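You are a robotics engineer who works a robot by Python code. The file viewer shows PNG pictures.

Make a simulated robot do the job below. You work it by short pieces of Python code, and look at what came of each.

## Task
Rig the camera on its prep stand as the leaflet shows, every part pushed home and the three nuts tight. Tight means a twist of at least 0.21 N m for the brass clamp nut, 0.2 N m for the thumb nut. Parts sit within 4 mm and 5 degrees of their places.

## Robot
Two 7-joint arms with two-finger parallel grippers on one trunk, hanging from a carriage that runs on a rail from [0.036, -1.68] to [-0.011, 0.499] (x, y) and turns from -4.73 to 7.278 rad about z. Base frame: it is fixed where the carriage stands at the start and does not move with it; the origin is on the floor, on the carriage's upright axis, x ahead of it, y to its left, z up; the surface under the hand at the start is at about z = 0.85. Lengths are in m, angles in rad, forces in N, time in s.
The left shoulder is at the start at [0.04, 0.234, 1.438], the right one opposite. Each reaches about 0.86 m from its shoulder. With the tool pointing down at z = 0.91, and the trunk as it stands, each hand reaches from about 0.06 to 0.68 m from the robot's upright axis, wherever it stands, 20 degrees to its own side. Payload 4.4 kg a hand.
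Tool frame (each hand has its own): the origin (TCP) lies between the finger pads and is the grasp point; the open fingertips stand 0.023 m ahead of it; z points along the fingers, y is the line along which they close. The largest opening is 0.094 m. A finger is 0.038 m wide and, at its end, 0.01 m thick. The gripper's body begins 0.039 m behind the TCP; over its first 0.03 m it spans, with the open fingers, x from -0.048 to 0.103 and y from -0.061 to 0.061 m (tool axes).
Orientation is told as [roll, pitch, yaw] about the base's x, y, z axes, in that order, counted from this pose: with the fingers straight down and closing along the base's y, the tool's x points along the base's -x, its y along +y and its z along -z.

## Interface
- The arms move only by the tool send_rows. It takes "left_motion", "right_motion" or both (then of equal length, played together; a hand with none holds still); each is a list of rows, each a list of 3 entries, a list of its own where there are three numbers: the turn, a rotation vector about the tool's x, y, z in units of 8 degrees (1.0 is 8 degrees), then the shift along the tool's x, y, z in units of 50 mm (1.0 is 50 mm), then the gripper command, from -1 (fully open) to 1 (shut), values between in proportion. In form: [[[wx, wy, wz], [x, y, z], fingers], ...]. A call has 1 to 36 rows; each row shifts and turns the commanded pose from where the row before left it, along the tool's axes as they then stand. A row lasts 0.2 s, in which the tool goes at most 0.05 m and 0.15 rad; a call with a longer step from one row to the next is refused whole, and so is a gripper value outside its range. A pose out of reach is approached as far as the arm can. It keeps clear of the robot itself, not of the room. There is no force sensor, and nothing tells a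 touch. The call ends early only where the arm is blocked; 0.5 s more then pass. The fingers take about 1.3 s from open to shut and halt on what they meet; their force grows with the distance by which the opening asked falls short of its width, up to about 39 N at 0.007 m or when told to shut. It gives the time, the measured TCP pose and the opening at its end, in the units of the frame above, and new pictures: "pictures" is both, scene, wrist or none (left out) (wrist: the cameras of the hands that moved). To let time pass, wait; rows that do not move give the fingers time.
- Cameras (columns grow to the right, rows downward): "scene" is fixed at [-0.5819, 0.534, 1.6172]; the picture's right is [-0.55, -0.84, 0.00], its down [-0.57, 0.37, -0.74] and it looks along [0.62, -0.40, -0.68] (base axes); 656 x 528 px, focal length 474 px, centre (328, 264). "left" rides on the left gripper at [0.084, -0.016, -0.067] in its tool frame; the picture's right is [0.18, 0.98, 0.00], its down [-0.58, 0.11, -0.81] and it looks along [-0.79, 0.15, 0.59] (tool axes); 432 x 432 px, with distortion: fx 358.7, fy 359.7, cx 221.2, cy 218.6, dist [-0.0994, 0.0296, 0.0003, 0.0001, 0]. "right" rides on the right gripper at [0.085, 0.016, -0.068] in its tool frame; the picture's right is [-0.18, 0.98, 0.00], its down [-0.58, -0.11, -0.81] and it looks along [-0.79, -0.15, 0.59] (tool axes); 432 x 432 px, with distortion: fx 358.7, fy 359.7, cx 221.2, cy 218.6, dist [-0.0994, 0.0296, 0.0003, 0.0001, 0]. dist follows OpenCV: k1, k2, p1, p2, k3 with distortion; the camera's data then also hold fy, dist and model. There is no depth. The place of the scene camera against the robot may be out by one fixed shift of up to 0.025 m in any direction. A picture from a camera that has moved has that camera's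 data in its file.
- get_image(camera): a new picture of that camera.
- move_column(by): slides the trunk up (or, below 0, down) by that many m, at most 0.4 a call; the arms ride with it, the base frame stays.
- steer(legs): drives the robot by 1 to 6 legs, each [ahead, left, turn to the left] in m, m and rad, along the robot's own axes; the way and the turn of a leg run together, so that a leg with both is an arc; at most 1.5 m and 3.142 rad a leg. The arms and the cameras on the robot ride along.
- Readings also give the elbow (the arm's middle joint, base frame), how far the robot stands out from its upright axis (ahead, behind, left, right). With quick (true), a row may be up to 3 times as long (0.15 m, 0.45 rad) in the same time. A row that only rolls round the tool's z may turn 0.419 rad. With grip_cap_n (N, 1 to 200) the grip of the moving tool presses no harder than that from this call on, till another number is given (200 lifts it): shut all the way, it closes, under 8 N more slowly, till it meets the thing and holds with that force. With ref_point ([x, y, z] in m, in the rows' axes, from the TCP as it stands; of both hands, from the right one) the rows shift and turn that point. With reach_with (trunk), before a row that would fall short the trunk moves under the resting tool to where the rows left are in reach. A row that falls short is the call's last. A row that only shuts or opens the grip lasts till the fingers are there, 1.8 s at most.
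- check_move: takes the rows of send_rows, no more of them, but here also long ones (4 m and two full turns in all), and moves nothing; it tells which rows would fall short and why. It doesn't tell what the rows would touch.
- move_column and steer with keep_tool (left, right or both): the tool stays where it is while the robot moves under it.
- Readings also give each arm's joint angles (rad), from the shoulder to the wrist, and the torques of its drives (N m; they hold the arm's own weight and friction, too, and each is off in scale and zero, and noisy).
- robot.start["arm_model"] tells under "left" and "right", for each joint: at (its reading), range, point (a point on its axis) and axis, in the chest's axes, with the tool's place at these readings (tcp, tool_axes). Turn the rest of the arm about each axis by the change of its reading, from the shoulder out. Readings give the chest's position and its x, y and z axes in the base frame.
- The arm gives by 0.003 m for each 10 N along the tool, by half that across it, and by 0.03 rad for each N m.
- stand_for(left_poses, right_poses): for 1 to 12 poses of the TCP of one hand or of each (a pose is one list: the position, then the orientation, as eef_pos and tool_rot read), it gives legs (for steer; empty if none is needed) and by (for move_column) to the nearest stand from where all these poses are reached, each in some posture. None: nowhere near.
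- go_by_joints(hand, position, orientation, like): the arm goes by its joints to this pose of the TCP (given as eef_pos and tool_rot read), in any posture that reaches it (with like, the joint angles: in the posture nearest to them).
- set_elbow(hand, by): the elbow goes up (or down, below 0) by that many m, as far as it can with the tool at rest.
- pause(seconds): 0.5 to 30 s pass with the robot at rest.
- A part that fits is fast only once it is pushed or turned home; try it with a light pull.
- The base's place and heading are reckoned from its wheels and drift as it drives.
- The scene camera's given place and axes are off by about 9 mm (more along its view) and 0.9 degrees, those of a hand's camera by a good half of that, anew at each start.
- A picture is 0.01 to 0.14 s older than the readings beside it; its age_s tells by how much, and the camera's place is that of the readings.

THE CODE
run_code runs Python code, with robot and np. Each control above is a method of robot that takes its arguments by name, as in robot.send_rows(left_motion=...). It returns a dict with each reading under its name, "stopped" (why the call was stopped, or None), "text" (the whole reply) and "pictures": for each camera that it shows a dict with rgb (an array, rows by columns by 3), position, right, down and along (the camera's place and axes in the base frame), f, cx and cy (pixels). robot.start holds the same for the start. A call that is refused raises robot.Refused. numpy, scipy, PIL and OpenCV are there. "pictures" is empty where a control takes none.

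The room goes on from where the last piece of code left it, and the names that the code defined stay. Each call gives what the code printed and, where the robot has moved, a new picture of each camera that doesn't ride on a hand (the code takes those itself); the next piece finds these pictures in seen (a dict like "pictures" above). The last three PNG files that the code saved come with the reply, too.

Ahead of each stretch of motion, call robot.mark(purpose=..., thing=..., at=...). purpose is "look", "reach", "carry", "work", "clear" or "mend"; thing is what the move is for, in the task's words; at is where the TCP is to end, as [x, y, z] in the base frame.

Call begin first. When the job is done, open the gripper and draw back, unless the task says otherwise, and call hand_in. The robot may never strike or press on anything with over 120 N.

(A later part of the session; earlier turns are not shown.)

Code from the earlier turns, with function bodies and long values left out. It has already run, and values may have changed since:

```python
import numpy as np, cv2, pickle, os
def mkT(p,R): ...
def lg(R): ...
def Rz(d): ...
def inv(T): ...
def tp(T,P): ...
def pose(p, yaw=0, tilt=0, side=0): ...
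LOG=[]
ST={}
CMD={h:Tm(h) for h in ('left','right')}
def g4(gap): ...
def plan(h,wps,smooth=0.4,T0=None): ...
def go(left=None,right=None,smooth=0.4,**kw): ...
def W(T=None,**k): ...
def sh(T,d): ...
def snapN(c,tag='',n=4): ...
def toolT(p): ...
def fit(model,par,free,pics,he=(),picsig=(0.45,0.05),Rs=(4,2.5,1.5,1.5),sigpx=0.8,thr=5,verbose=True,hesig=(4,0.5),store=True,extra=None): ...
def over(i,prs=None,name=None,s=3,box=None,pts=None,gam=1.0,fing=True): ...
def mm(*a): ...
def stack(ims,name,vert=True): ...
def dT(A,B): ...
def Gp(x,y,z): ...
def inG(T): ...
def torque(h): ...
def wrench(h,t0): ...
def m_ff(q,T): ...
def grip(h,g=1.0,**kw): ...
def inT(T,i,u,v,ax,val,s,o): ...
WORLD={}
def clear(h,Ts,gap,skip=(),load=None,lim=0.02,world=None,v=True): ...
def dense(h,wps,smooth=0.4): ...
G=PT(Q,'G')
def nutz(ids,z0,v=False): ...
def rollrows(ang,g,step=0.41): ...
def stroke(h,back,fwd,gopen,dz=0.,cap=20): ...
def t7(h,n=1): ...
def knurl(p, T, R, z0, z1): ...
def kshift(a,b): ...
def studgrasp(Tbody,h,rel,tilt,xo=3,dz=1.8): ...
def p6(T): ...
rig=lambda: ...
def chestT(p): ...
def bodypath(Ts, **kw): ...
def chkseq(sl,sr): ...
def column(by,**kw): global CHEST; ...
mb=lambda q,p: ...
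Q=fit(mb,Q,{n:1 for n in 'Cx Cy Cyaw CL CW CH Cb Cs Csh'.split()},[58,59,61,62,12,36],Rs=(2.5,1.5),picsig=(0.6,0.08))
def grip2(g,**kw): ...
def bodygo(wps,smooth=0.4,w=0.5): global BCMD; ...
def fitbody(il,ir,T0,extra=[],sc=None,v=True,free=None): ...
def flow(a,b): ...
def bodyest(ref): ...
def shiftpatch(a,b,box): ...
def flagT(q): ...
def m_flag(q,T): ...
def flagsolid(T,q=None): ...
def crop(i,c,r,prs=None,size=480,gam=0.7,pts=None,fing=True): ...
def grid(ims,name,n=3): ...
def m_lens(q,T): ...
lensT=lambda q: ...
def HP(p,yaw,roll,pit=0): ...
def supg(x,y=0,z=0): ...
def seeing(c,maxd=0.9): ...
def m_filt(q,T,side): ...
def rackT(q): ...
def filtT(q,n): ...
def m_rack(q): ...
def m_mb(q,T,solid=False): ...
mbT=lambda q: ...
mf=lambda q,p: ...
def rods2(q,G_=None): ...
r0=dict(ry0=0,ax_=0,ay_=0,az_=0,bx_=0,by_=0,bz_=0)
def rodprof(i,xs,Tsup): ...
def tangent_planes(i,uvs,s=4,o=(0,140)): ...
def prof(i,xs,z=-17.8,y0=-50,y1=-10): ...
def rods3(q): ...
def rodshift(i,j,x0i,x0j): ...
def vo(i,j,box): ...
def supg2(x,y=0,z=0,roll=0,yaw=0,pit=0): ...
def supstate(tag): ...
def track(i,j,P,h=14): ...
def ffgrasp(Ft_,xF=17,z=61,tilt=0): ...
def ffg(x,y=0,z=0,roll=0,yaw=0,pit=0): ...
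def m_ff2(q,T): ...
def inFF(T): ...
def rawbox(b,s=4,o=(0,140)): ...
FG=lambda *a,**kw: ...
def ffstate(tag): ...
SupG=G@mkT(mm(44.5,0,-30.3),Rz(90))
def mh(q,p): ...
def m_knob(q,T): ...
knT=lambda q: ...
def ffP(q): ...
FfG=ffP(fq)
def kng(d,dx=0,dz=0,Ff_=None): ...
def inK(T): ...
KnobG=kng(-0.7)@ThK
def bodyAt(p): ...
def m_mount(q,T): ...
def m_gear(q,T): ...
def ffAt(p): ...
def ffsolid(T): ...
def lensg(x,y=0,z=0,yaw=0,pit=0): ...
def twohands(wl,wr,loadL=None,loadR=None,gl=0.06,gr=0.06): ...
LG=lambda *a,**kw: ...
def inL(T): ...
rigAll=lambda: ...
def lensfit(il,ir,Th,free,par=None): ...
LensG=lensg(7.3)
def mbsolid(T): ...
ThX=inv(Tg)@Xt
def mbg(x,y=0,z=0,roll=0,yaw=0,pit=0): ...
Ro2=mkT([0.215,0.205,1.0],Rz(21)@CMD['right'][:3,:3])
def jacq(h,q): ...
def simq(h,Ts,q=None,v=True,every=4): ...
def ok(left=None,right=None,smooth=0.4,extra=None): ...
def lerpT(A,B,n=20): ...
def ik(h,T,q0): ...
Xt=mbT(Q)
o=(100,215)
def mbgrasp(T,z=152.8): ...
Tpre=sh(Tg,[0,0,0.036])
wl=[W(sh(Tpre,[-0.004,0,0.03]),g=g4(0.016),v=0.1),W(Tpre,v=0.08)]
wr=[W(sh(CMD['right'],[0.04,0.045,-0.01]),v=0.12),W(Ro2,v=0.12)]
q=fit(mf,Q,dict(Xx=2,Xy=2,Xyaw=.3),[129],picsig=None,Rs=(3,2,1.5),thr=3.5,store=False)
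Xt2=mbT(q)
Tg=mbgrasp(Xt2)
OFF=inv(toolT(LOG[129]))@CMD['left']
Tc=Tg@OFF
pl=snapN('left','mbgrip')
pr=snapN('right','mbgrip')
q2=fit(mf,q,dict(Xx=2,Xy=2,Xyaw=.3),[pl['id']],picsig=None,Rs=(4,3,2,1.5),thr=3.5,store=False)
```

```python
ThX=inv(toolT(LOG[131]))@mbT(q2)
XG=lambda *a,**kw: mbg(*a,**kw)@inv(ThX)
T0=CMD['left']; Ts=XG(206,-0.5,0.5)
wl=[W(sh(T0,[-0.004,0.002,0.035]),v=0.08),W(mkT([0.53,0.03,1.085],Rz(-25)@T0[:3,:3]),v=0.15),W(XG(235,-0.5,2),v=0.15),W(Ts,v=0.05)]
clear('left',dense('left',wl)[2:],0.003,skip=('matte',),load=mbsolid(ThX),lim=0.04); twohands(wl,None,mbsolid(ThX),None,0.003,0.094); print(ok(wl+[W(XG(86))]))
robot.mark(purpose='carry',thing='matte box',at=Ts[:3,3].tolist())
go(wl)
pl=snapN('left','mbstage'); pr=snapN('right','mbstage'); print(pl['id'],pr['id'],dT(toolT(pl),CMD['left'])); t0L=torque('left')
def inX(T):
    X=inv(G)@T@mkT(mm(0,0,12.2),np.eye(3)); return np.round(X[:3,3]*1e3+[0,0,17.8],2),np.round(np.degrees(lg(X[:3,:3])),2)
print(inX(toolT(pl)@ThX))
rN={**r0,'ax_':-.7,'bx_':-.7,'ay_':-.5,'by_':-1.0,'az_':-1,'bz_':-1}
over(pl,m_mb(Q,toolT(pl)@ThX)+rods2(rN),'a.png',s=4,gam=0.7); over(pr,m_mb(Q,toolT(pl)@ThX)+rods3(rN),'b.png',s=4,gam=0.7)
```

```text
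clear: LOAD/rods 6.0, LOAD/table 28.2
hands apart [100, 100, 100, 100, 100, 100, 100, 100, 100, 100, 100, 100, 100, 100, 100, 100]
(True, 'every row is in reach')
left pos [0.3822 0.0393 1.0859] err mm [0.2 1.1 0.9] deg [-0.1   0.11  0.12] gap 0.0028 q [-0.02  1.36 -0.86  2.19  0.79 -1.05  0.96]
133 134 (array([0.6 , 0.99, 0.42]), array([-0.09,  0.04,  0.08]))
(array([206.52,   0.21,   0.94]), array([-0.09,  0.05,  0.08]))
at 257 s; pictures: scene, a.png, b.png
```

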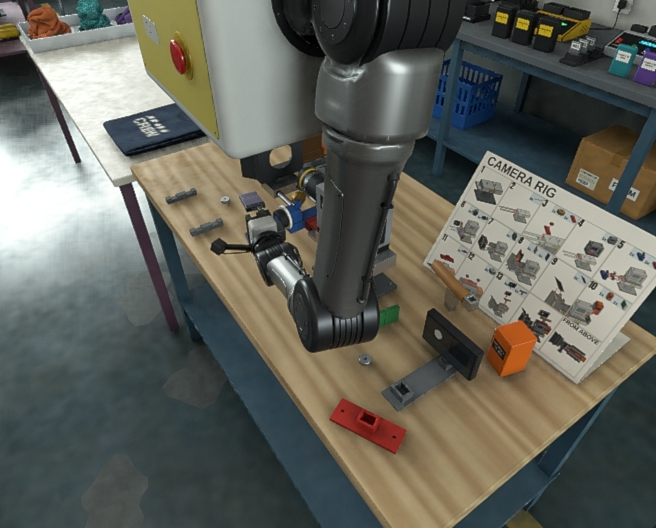

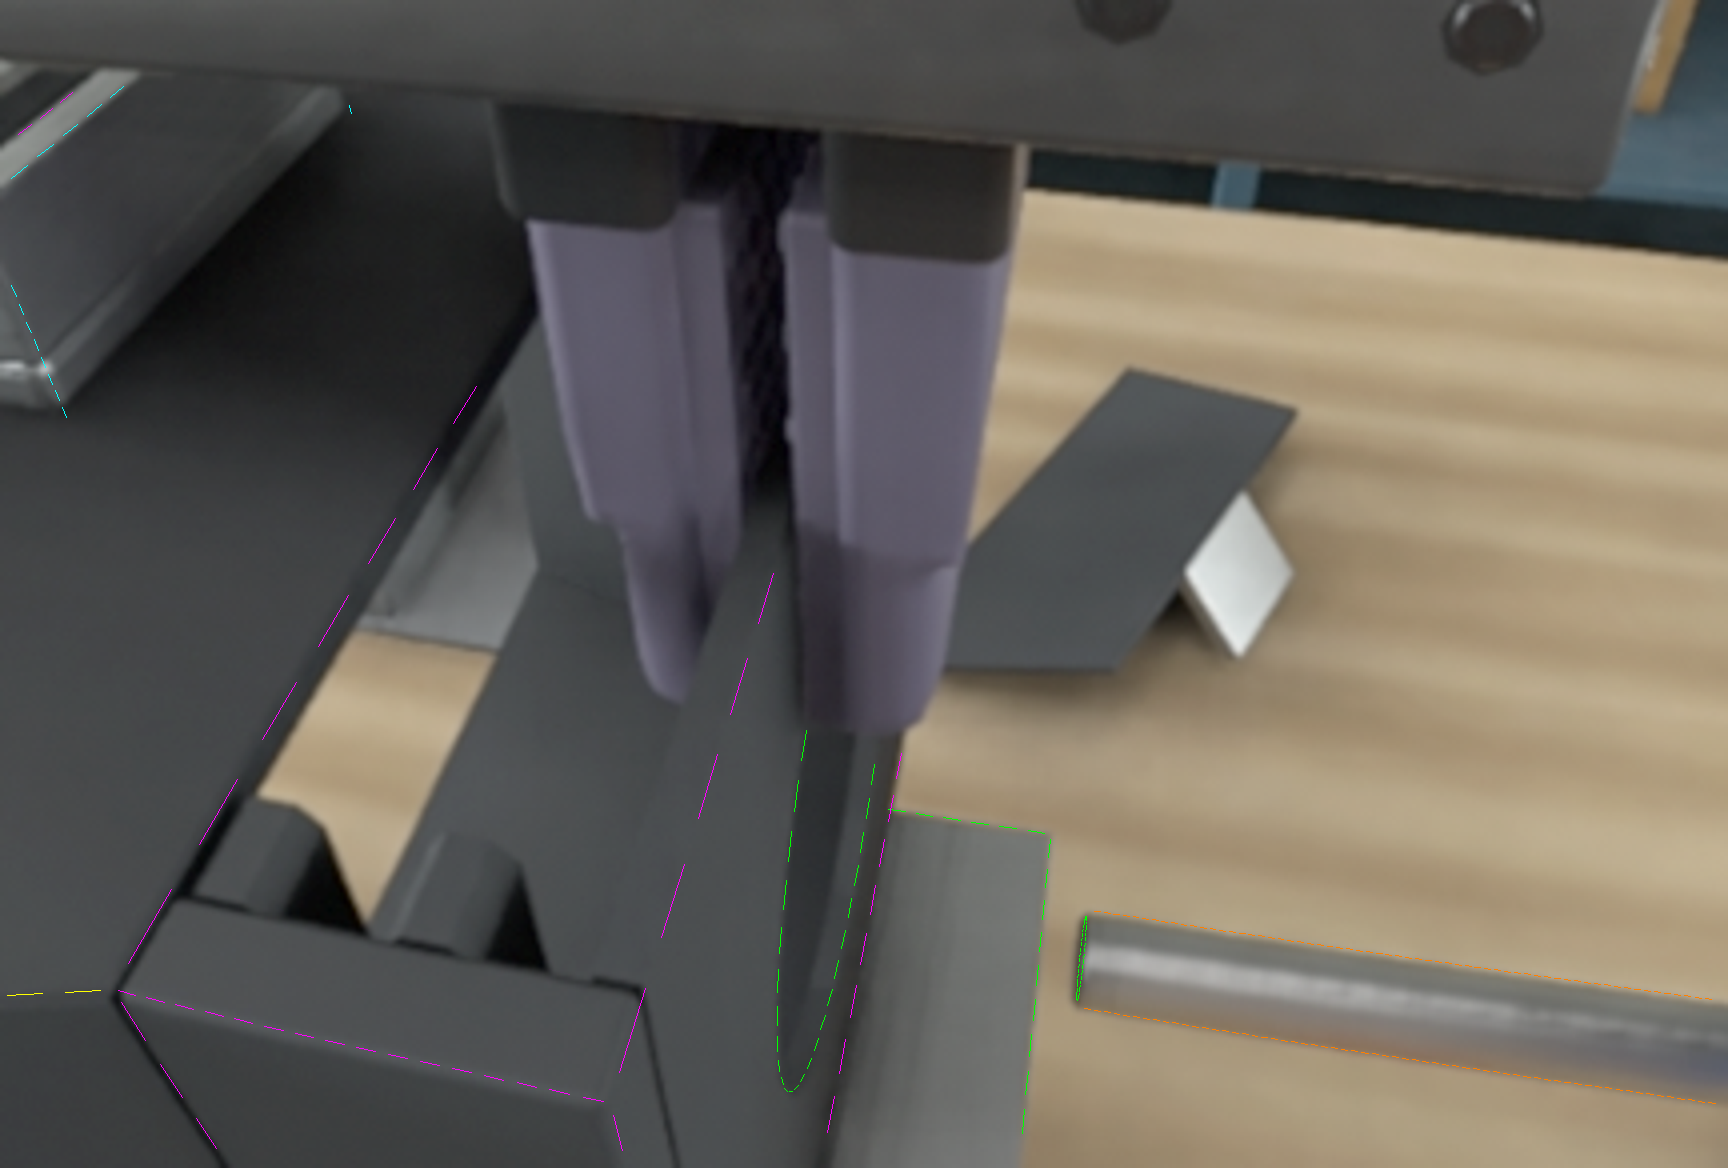

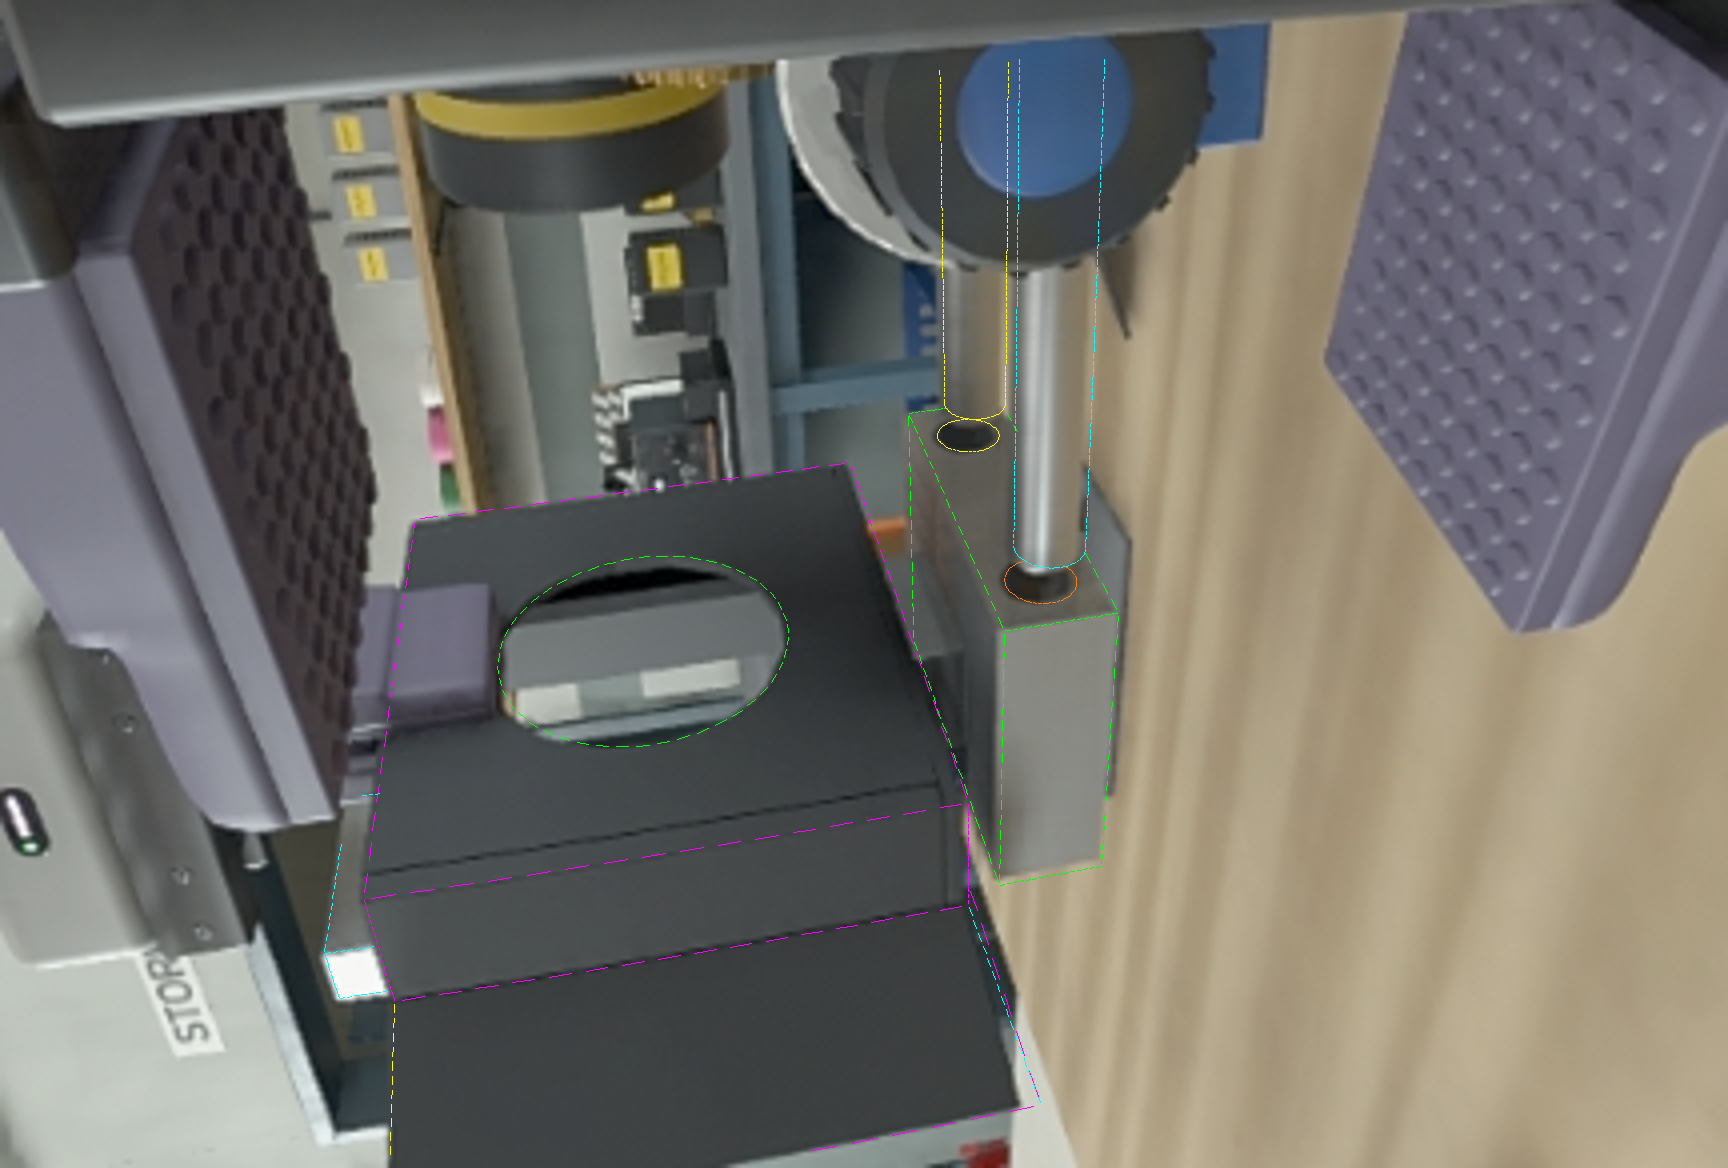

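```python
import inspect
print(ST.keys())
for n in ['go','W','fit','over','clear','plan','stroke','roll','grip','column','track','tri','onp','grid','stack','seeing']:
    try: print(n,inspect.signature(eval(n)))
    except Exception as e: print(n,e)
p=LOG[134]; T=toolT(LOG[133])@ThX
print(inX(T))
pr=m_mb(Q,T)+rods3(rN)
a=crop(134,Gp(200,0,0),0.06,pr,size=900); b=crop(134,Gp(200,0,0),0.06,None,size=900)
stack([a,b],'a.png') if 'name' in str(inspect.signature(stack)) else None
```

```text
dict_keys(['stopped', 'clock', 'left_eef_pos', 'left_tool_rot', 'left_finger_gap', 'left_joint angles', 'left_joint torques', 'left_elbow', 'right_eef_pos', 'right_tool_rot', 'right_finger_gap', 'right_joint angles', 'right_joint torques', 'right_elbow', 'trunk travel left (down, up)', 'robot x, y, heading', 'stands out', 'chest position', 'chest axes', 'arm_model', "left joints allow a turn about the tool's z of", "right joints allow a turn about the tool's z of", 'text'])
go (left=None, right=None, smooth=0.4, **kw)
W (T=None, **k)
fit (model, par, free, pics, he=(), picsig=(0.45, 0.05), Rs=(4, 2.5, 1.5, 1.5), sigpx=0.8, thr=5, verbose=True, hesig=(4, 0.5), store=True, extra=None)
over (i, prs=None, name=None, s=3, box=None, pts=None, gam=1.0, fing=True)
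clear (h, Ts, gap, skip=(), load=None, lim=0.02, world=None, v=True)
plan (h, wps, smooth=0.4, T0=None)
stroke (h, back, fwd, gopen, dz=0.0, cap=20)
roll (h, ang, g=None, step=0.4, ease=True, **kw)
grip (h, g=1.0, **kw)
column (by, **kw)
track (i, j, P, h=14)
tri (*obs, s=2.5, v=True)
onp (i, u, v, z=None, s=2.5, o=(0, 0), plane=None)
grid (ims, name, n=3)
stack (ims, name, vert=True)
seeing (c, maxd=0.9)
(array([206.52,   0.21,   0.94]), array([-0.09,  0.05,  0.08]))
at 257 s; pictures: a.png
```

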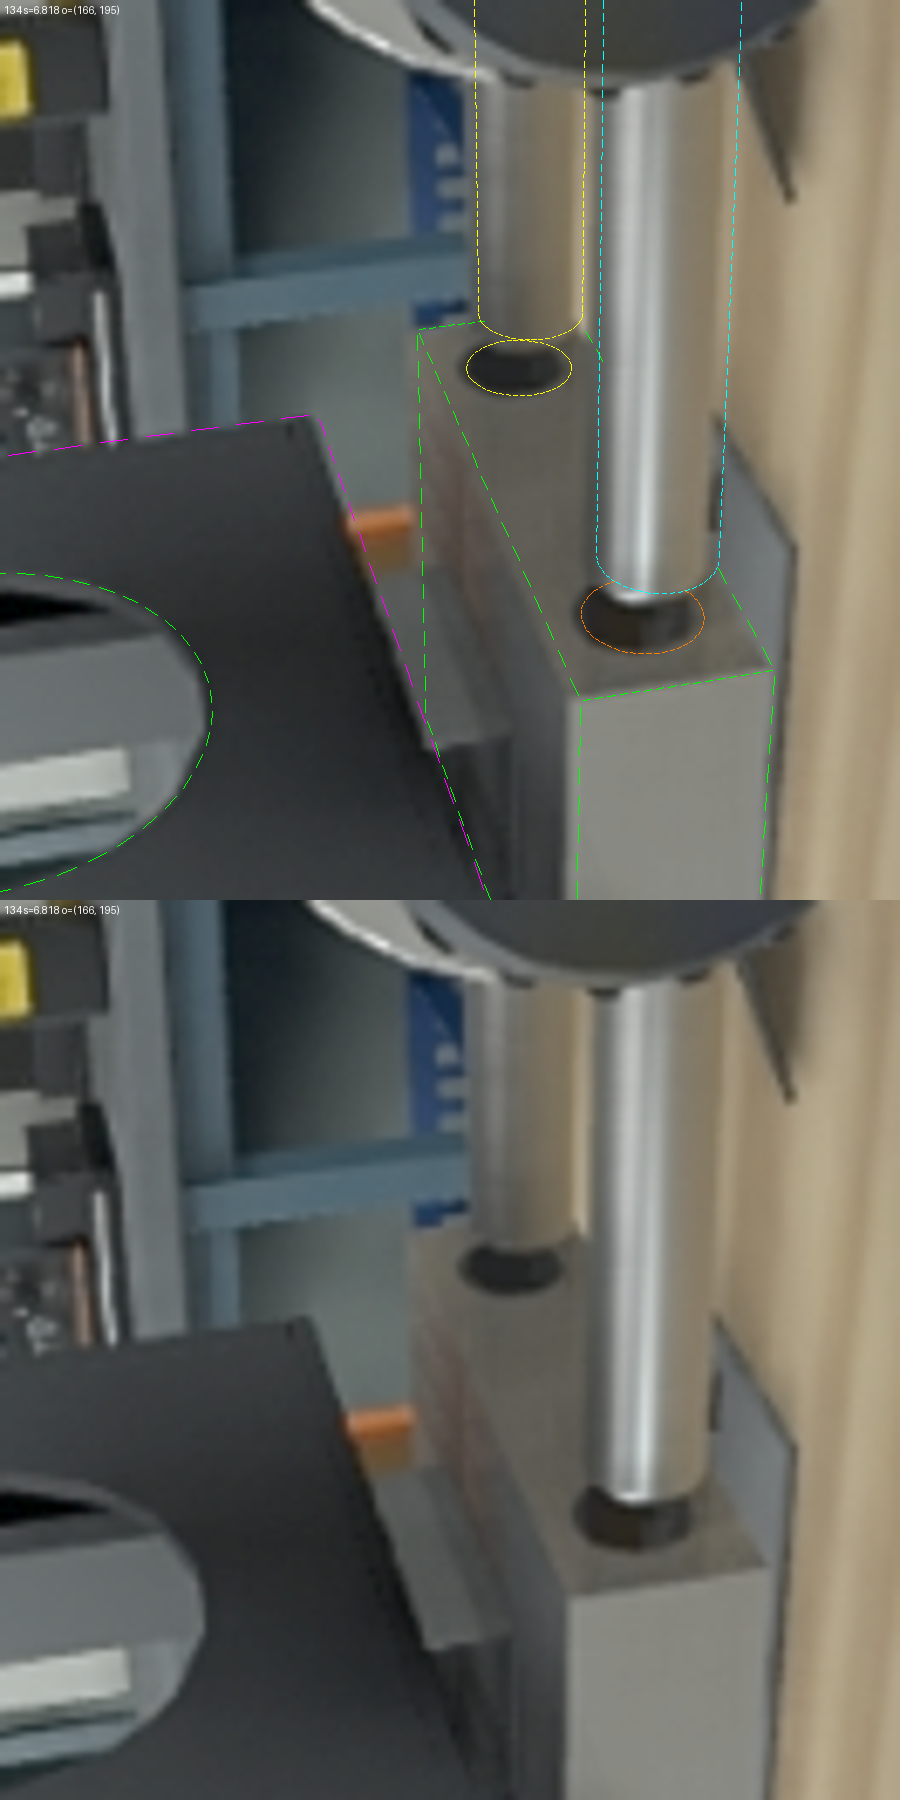

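```python
T0=toolT(LOG[133])@ThX
def mm_(q,p):
    T=mkT(G[:3,:3]@mm(q['dx'],q['dy'],q['dz']),np.eye(3))@T0
    return m_mb(Q,T)+rods3(rN)+[x for x in rigAll() if x not in rods2(rN)][:0]
def mm_(q,p):
    T=mkT(G[:3,:3]@mm(q['dx'],q['dy'],q['dz']),np.eye(3))@T0
    return m_mb(Q,T)+rods3(rN)
q=fit(mm_,dict(dx=0,dy=0,dz=0),dict(dx=1.5,dy=0.7,dz=2),[134],Rs=(3,2,1.5),store=True)
print(q)
pr=mm_(q,None)
a=crop(134,Gp(200,0,0),0.045,pr,size=900)
b=over(133,pr+rigAll(),False,s=2)
stack([a,b],'a.png',False)
print(rN)
```

```text
dx=-0.05(0.46) dy=-0.28(0.41) dz=-0.10(0.20)
 pic 134 n 575 med 0.3 dpose mm [-0.19  0.35 -1.12] deg [ 0.05  0.   -0.01]
{'dx': -0.047530385371353255, 'dy': -0.2762706744734403, 'dz': -0.10107936306626406}
{'ry0': 0, 'ax_': -0.7, 'ay_': -0.5, 'az_': -1, 'bx_': -0.7, 'by_': -1.0, 'bz_': -1}
at 257 s; pictures: a.png
```

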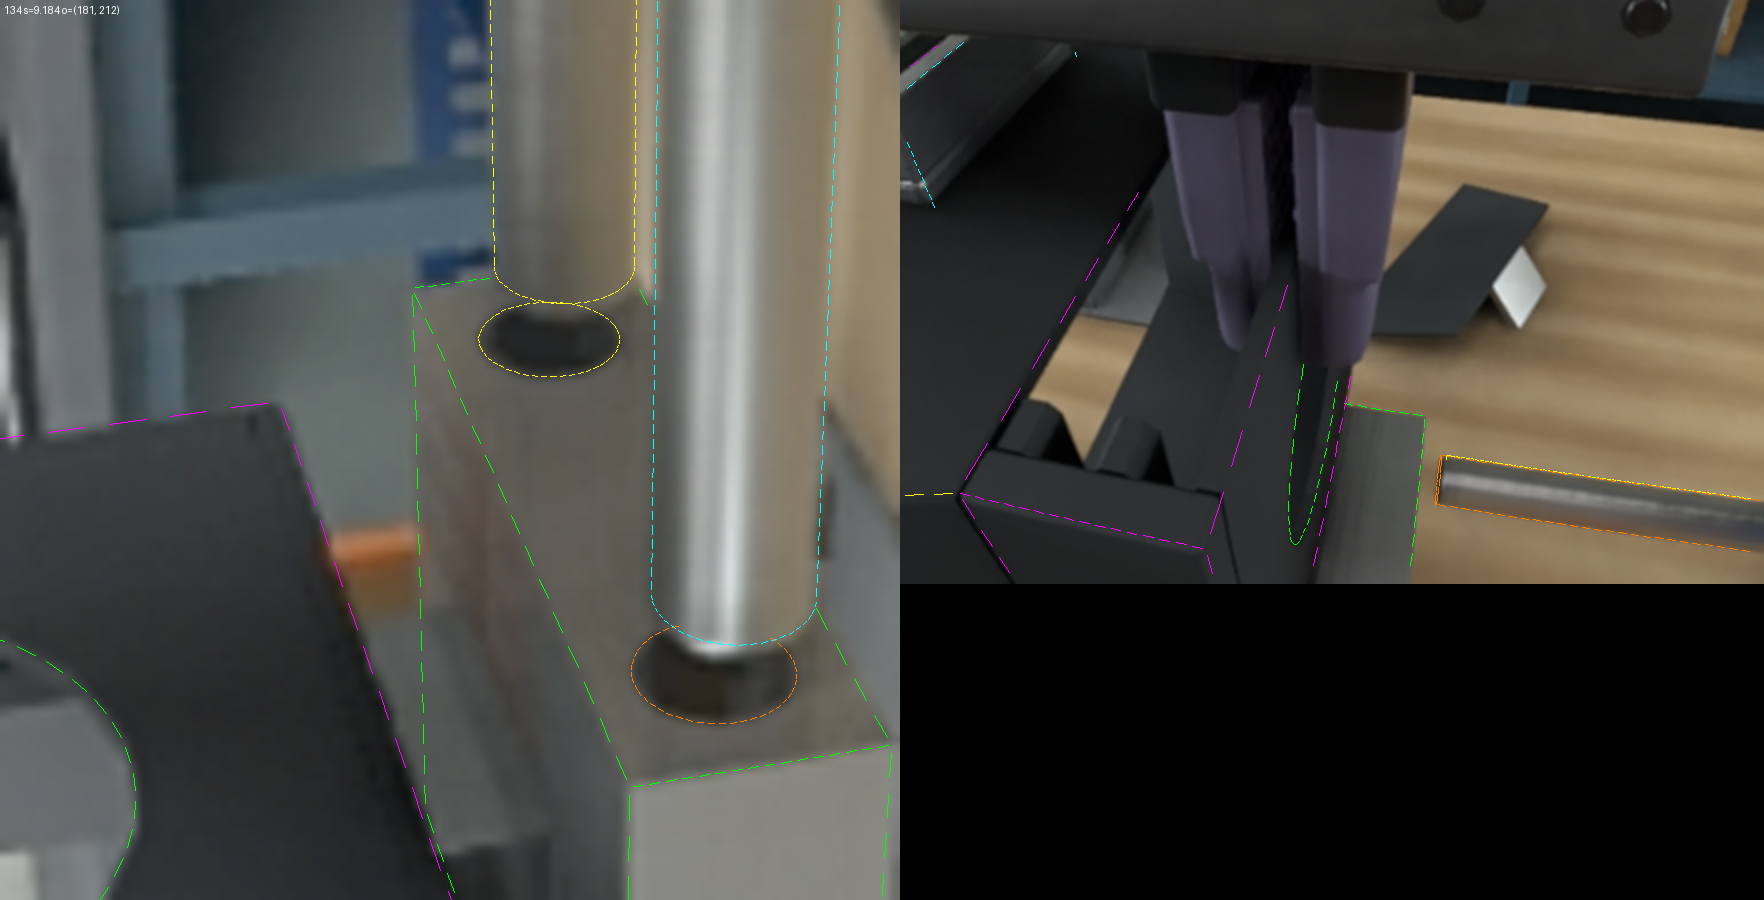

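```python
OFF=inv(toolT(LOG[133]))@CMD['left']
robot.mark(purpose='carry',thing='matte box',at=list(XG(89)[:3,3]))
r=go([W(XG(203,-0.4,-0.75)@OFF,v=0.02),W(XG(193,-0.4,-0.75)@OFF,v=0.02)])
a=snapN('left','mb enter'); b=snapN('right','mb enter')
T=toolT(a)@ThX; print(inX(T),wrench('left',t0L))
pr=m_mb(Q,T)+rods3(rN)
stack([crop(b['id'],Gp(195,0,0),0.045,pr,size=800),over(a['id'],pr,False,s=1.85)],'a.png',False)
```

```text
left pos [0.369  0.0373 1.0827] err mm [ 0.6  0.3 -0.6] deg [-0.07  0.04  0.21] gap 0.0028 q [-0.01  1.32 -0.86  2.2   0.77 -1.1   0.98]
(array([192.82,  -1.31,  -1.77]), array([-0.02, -0.  ,  0.12])) [-1.83  1.28 -2.23 -0.32 -0.34  0.03]
at 259 s; pictures: scene, a.png
```

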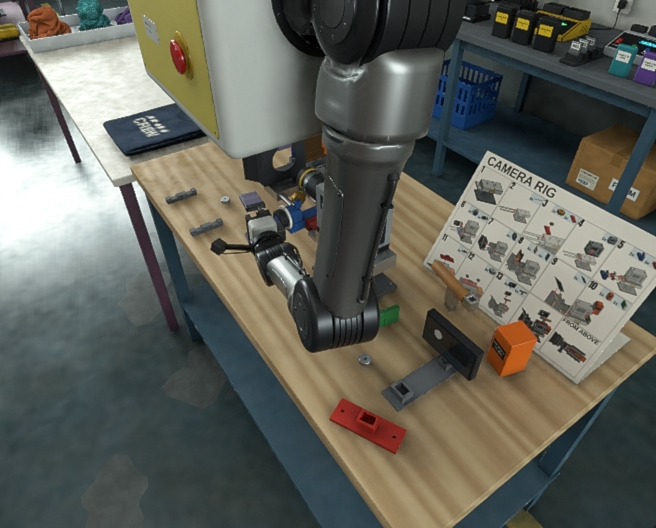

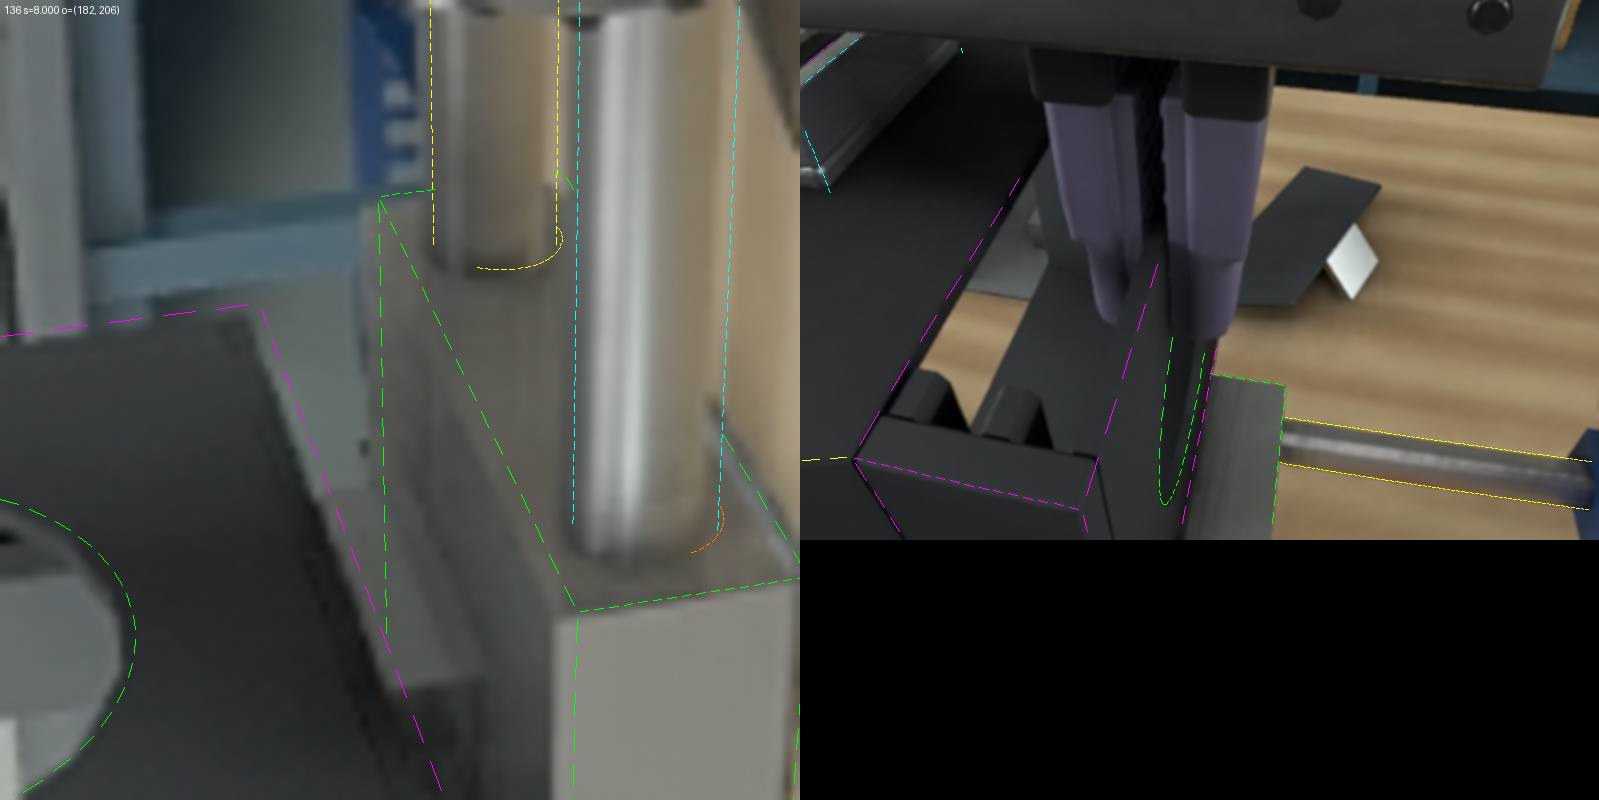

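```python
wl=[W(XG(170,-0.2,-0.3,pit=0.15)@OFF,v=0.05),W(XG(97,0,0,pit=0.2)@OFF,v=0.06)]
print(ok(wl)[0]); twohands(wl,None,gl=0.003,gr=0.094)
r=go(wl)
a=snapN('left','mb slide'); b=snapN('right','mb slide')
T=toolT(a)@ThX; print(inX(T),wrench('left',t0L))
pr=m_mb(Q,T)+rigAll()
stack([over(b['id'],pr,False,s=2),over(a['id'],pr,False,s=2)],'a.png',False)
```

```text
True
hands apart [100, 100, 100, 100, 100, 96.8, 92.4, 89.7, 88.2, 87.3, 86.7]
left pos [0.2724 0.0349 1.0846] err mm [-0.5 -0.5  0.6] deg [-0.02  0.13  0.03] gap 0.0028 q [ 0.06  1.06 -0.9   2.28  0.64 -1.4   1.09]
(array([95.83, -1.46, -0.15]), array([0.1 , 0.28, 0.  ])) [-14.95  -2.01  -1.65   0.04  -2.55   0.13]
at 261 s; pictures: scene, a.png
```

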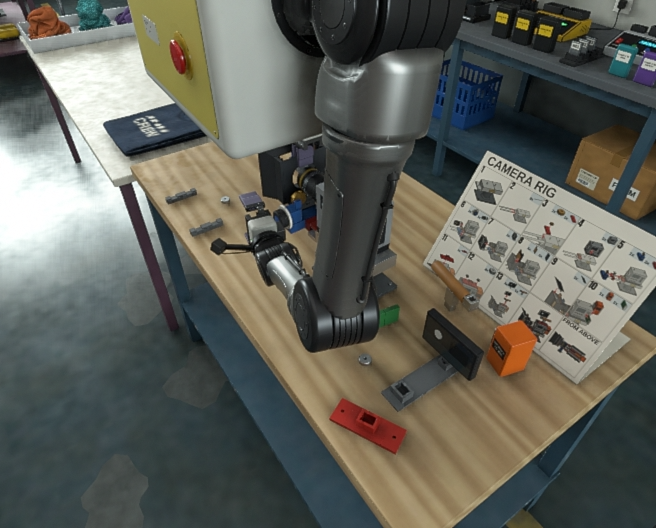

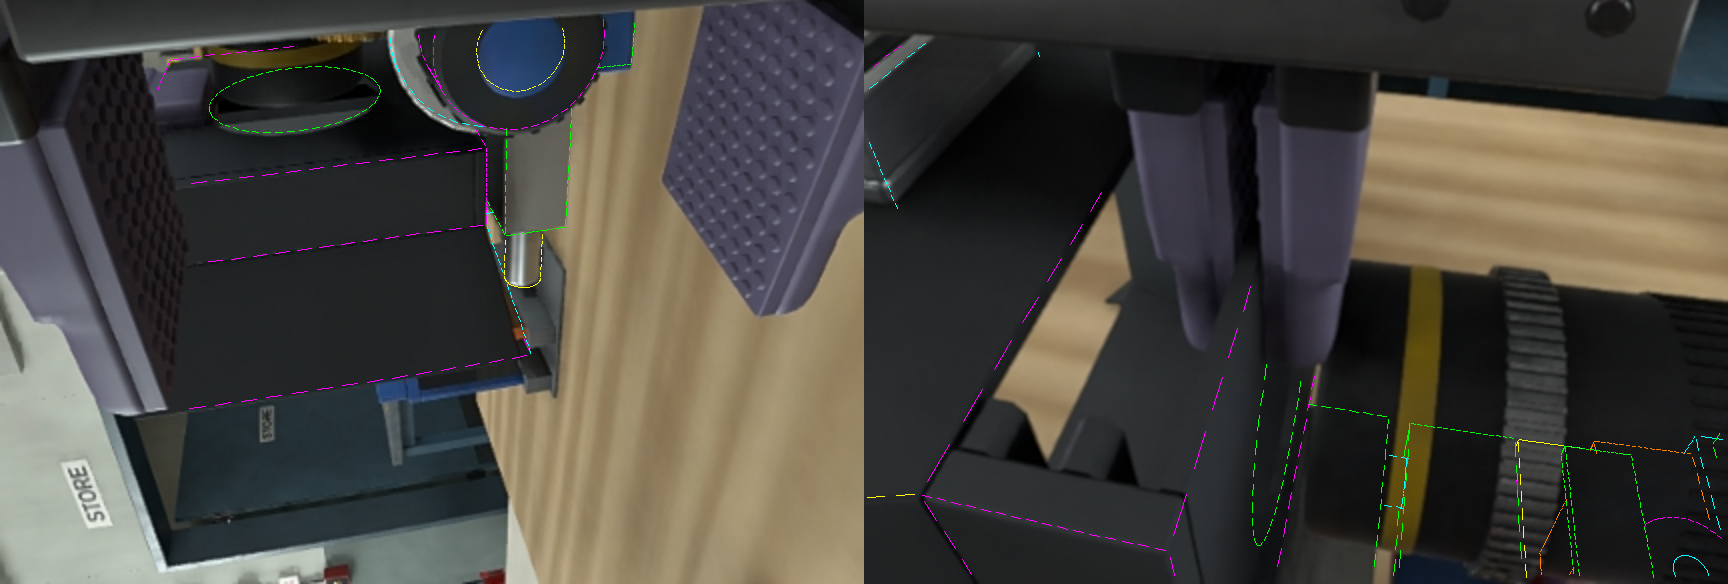

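```python
t0L=torque('left')
robot.mark(purpose='work',thing='matte box',at=list(XG(89)[:3,3]))
r=go([W(XG(85,0,0,pit=0.3)@OFF,v=0.02)])
a=snapN('left','mb push'); b=snapN('right','mb push')
T=toolT(a)@ThX; print(inX(T),wrench('left',t0L))
pr=m_mb(Q,T)+rigAll()
stack([over(b['id'],pr,False,s=2.2),over(a['id'],pr,False,s=2.2)],'a.png',False)
```

```text
left pos [0.2636 0.0368 1.0829] err mm [ 2.4  1.7 -1. ] deg [-0.05 -0.89  0.04] gap 0.0028 q [ 0.07  1.02 -0.92  2.29  0.61 -1.44  1.1 ]
(array([88.64,  0.29, -1.67]), array([-0.06, -0.6 , -0.05])) [-8.77 -0.31  4.59  0.64 -0.09  0.02]
at 262 s; pictures: scene, a.png
```

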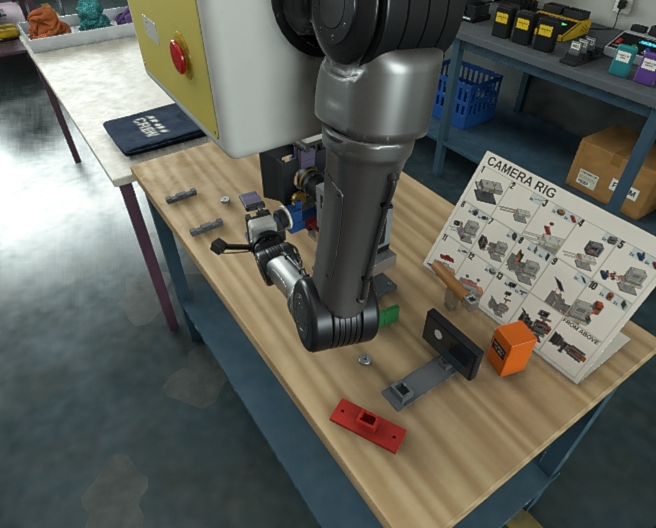

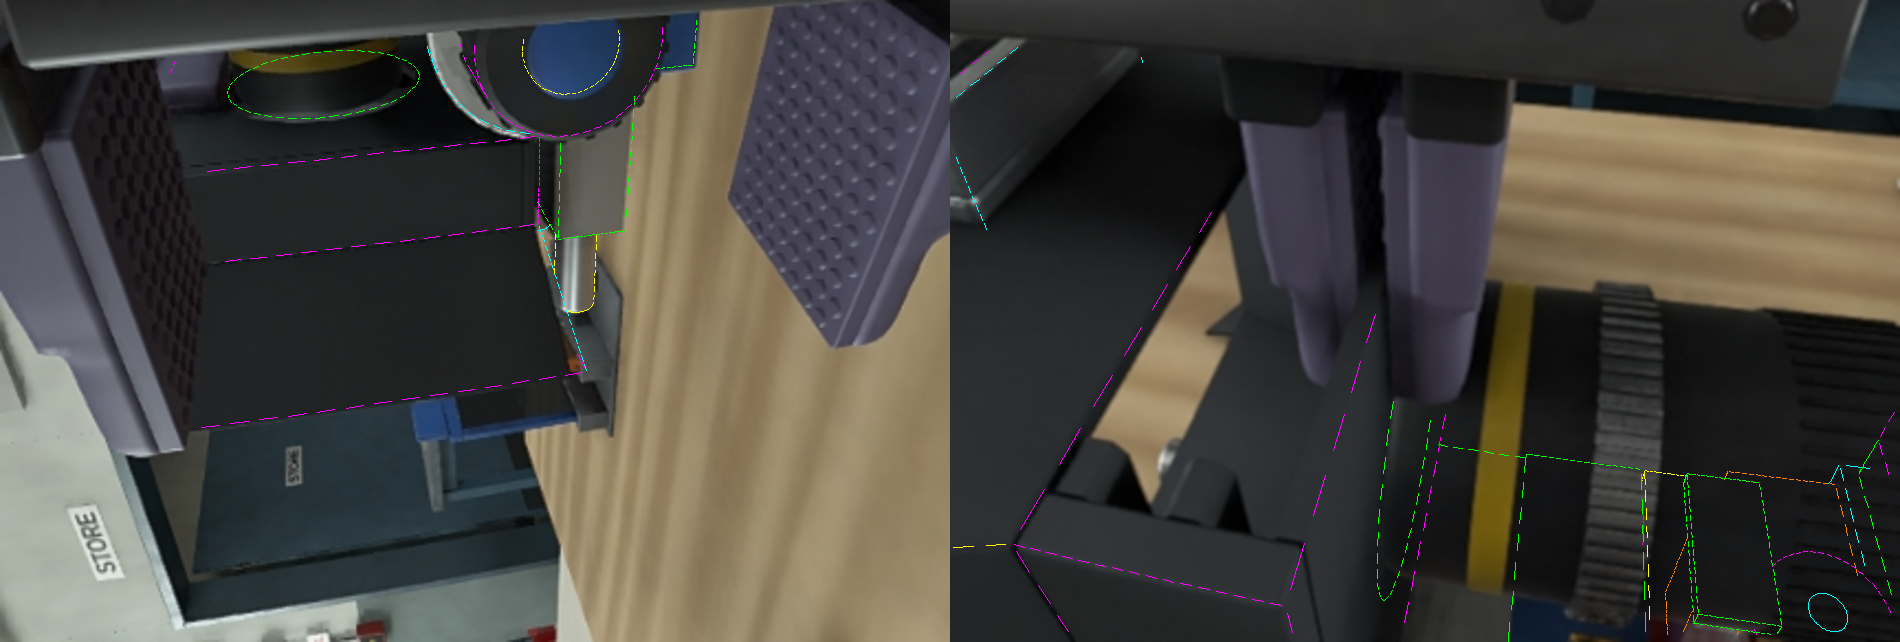

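```python
print(inG(FfG),inG(SupG),inG(KnobG))
def mm_(q,p):
    T=mbg(89+q['dx'],q['dy'],q['dz'],pit=q['pit'])
    S=mkT(G[:3,:3]@mm(q['fx'],0,0),np.eye(3))
    return m_mb(Q,T)+rods3(rN)+[dict(x,T=S@x['T']) for x in m_ff(Q,FfG)+m_knob(Q,KnobG)]
try:
    q=fit(mm_,dict(dx=0,dy=-0.3,dz=-0.7,pit=0,fx=0),dict(dx=2,dy=0.5,dz=0.7,pit=0.5,fx=2),[len(LOG)-1],Rs=(3,2,1.5),store=True)
    pr=mm_(q,None); i=len(LOG)-1
    stack([crop(i,Gp(120,40,10),0.08,pr,size=900),crop(i,Gp(120,40,10),0.08,None,size=900)],'a.png',False)
except Exception as e: print(e)
```

```text
(array([ 89.01,  82.93, -31.31]), array([ -0.49,  -0.19, -90.04])) (array([ 44.5,   0. , -30.3]), array([ 0.,  0., 90.])) (array([72.44, 83.56, 10.24]), array([-90.43,   0.19,   0.11]))
dx=0.18(0.50) dy=-0.49(0.40) dz=0.01(0.27) pit=-0.30(0.18) fx=0.76(0.39)
 pic 140 n 305 med 0.47 dpose mm [-0.16 -0.47  0.23] deg [-0.01  0.   -0.  ]
at 262 s; pictures: a.png
```

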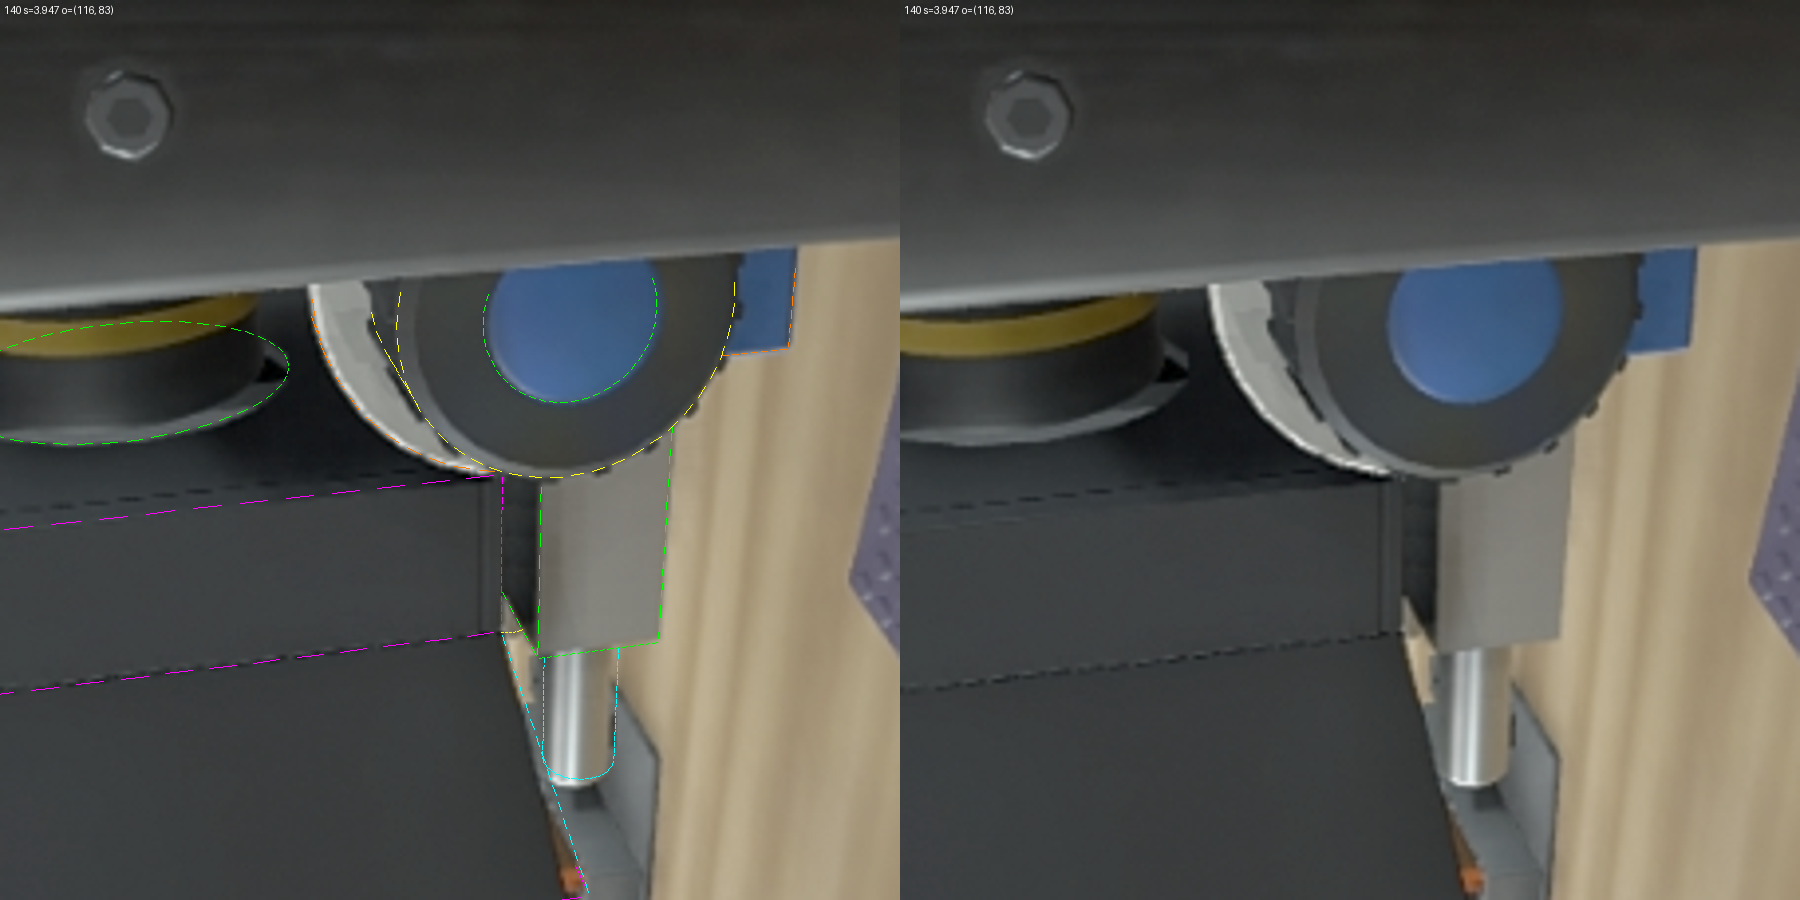

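```python
MbG=mbg(89.1,-0.4,-0.3); WORLD['matte']=mbsolid(MbG)
print({n:round(v,2) for n,v in Q.items() if n[:2] in('oo','bb') or n[0] in 'tl'})
print(list(WORLD.keys())); print(G[:3,3])
To=filtT(Q,'oo'); Tb=filtT(Q,'bb'); print(p6(To),p6(Tb)); print(np.round(ThX,3))
```

```text
{'lL': 34.54, 'lT': 25.94, 'lB': 35.64, 'tz': 849.82, 'oox': -0.5, 'ooy': -0.12, 'oop': -0.69, 'bbx': 48.67, 'bby': -0.48, 'bbp': -0.16}
['table', 'stand', 'rods', 'bar', 'sup', 'ff', 'body', 'knob', 'lens', 'nut1', 'matte', 'filters', 'flag', 'leaflet', 'card', 'handle', 'monitor', 'battery', 'bnut', 'orange', 'blue']
[0.1493 0.0323 0.9614]
[0.5549691941250259, -0.1687092111966603, 0.8513319935824105, -3.141592653589793, 0.012025028892425071, -3.1171543825401224] [0.6041386713079812, -0.16787196338869037, 0.8513319935824105, -3.141592653589793, 0.002823708570471206, -3.1171543825401224]
[[-0.001  1.    -0.007 -0.   ]
 [ 1.     0.001 -0.002 -0.027]
 [-0.002 -0.007 -1.     0.153]
 [ 0.     0.     0.     1.   ]]
at 262 s; pictures: none, as the robot has not moved
```

```python
RV=np.array([[0,1,0],[1,0,0],[0,0,-1.]])
To=filtT({**Q,'oop':0},'oo'); Tb=filtT({**Q,'bbp':0},'bb')
Go=To@mkT(mm(-1,-33.3,143),RV); Gb=Tb@mkT(mm(0,33.3,144),RV)
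Trel=XG(88,0,-0.3)@OFF
up=sh(Trel,[0,0,0.07]) if False else mkT([0,0,0.07],np.eye(3))@Trel
UP=lambda T,z,x=0,y=0: mkT([x,y,z],np.eye(3))@T
wl=[W(UP(Trel,0.03),v=0.1),W(UP(Trel,0.085,0.02,-0.02),v=0.2),W(UP(Go,0.14,-0.05,0.05),g=g4(0.028),v=0.3),W(UP(Go,0.05),v=0.2)]
print(ok(wl,extra=[Go,UP(Go,0.06),Gb,UP(Gb,0.06)]))
Ts=[T for T,g in plan('left',wl)]
clear('left',dense(Ts) if False else Ts,0.016,lim=0.03)
print(simq('left',Ts+[Go,UP(Go,0.06),Gb],ST['left_joint angles'])[-3:] if True else 0)
```

```text
(True, 'every row is in reach')
  clear: tip+/matte 1.4, fin+/matte 4.4, tip-/matte 8.5, tip-/lens 10.2, fin-/matte 10.8, tip+/lens 13.5, rail/matte 19.5, tip-/orange 28.6, tip+/orange 28.8
[[ 0.08  1.03 -0.9   2.3   0.63 -1.44  1.1   0.  ]
 [ 0.18  1.22 -0.76  2.33  0.93 -1.44  1.    0.  ]
 [ 0.36  1.18 -0.7   1.63  1.18 -1.31  0.34  0.  ]
 [ 0.52  0.93 -0.74  1.06  1.12 -1.22 -0.02  0.  ]]
[ 0.36  0.97 -0.7   0.98  1.21 -1.07 -0.15  0.  ]
[[ 0.5397  0.8212 -0.7525  0.8538  1.1068 -1.1321 -0.1164  0.002 ]
 [ 0.5204  0.9442 -0.7306  1.0885  1.1285 -1.2416 -0.003   0.0025]
 [ 0.362   0.9747 -0.7033  0.9844  1.2091 -1.0676 -0.1508  0.0045]]
at 262 s; pictures: scene
```

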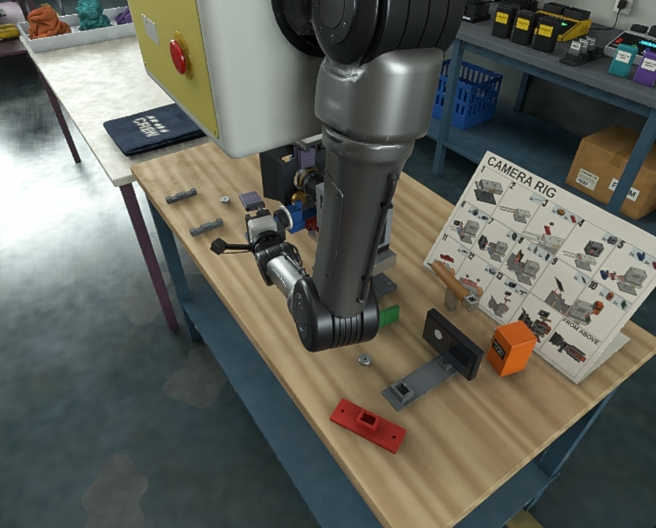

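```python
for T in [Trel]+Ts[:8]:
    print(np.round(T[:3,3]*1e3), clear('left',[T],0.014,lim=0.03,v=False)[:2])
```

```text
[ 263.   35. 1084.] [(2.3, 'tip+', 'matte'), (2.4, 'fin+', 'matte')]
[ 262.   35. 1089.] [(0.4, 'tip+', 'matte'), (4.1, 'fin+', 'matte')]
[ 263.   35. 1104.] [(2.0, 'tip+', 'matte'), (7.5, 'tip-', 'matte')]
[ 270.   29. 1130.] [(21.3, 'tip+', 'matte'), (22.1, 'tip-', 'matte')]
[ 288.   13. 1156.] [(28.4, 'tip+', 'matte')]
[ 319.  -12. 1163.] []
[ 366.  -47. 1156.] []
[ 413.  -83. 1149.] []
[ 460. -118. 1141.] []
at 262 s; pictures: none, as the robot has not moved
```

```python
Trel=XG(88.7,0,-0.5)@OFF
robot.mark(purpose='clear',thing='matte box',at=list(UP(Trel,0.07)[:3,3]))
r=go([W(Trel,t=0.2),W(Trel,g=g4(0.014),t=0.2)])
print(r['left_finger_gap'])
robot.mark(purpose='reach',thing='orange filter',at=list(Go[:3,3]))
wl=[W(UP(Trel,0.03),v=0.1),W(UP(Trel,0.085,0.02,-0.02),v=0.2),W(UP(Go,0.14,-0.05,0.05),g=g4(0.028),v=0.3),W(UP(Go,0.045),v=0.2)]
r=go(wl)
a=snapN('left','orange pre'); b=snapN('right','mb free')
pr=m_filt(Q,filtT(Q,'oo'),-1)+m_filt(Q,filtT(Q,'bb'),1)+m_rack(Q)
stack([over(a['id'],pr,False,s=2.2),over(b['id'],m_mb(Q,MbG)+rigAll(),False,s=2.2)],'a.png',False)
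```

```text
left pos [0.2648 0.0345 1.0841] err mm [ 0.6 -0.7  0.5] deg [ 0.1  -0.02  0.04] gap 0.0137 q [ 0.07  1.03 -0.91  2.28  0.63 -1.43  1.09]
0.0137
Traceback (most recent call last):
  File "code178", line 7, in <module>
    r=go(wl)
Refused: row 6 steps farther than a row can; nothing moved
at 263 s; pictures: scene
```

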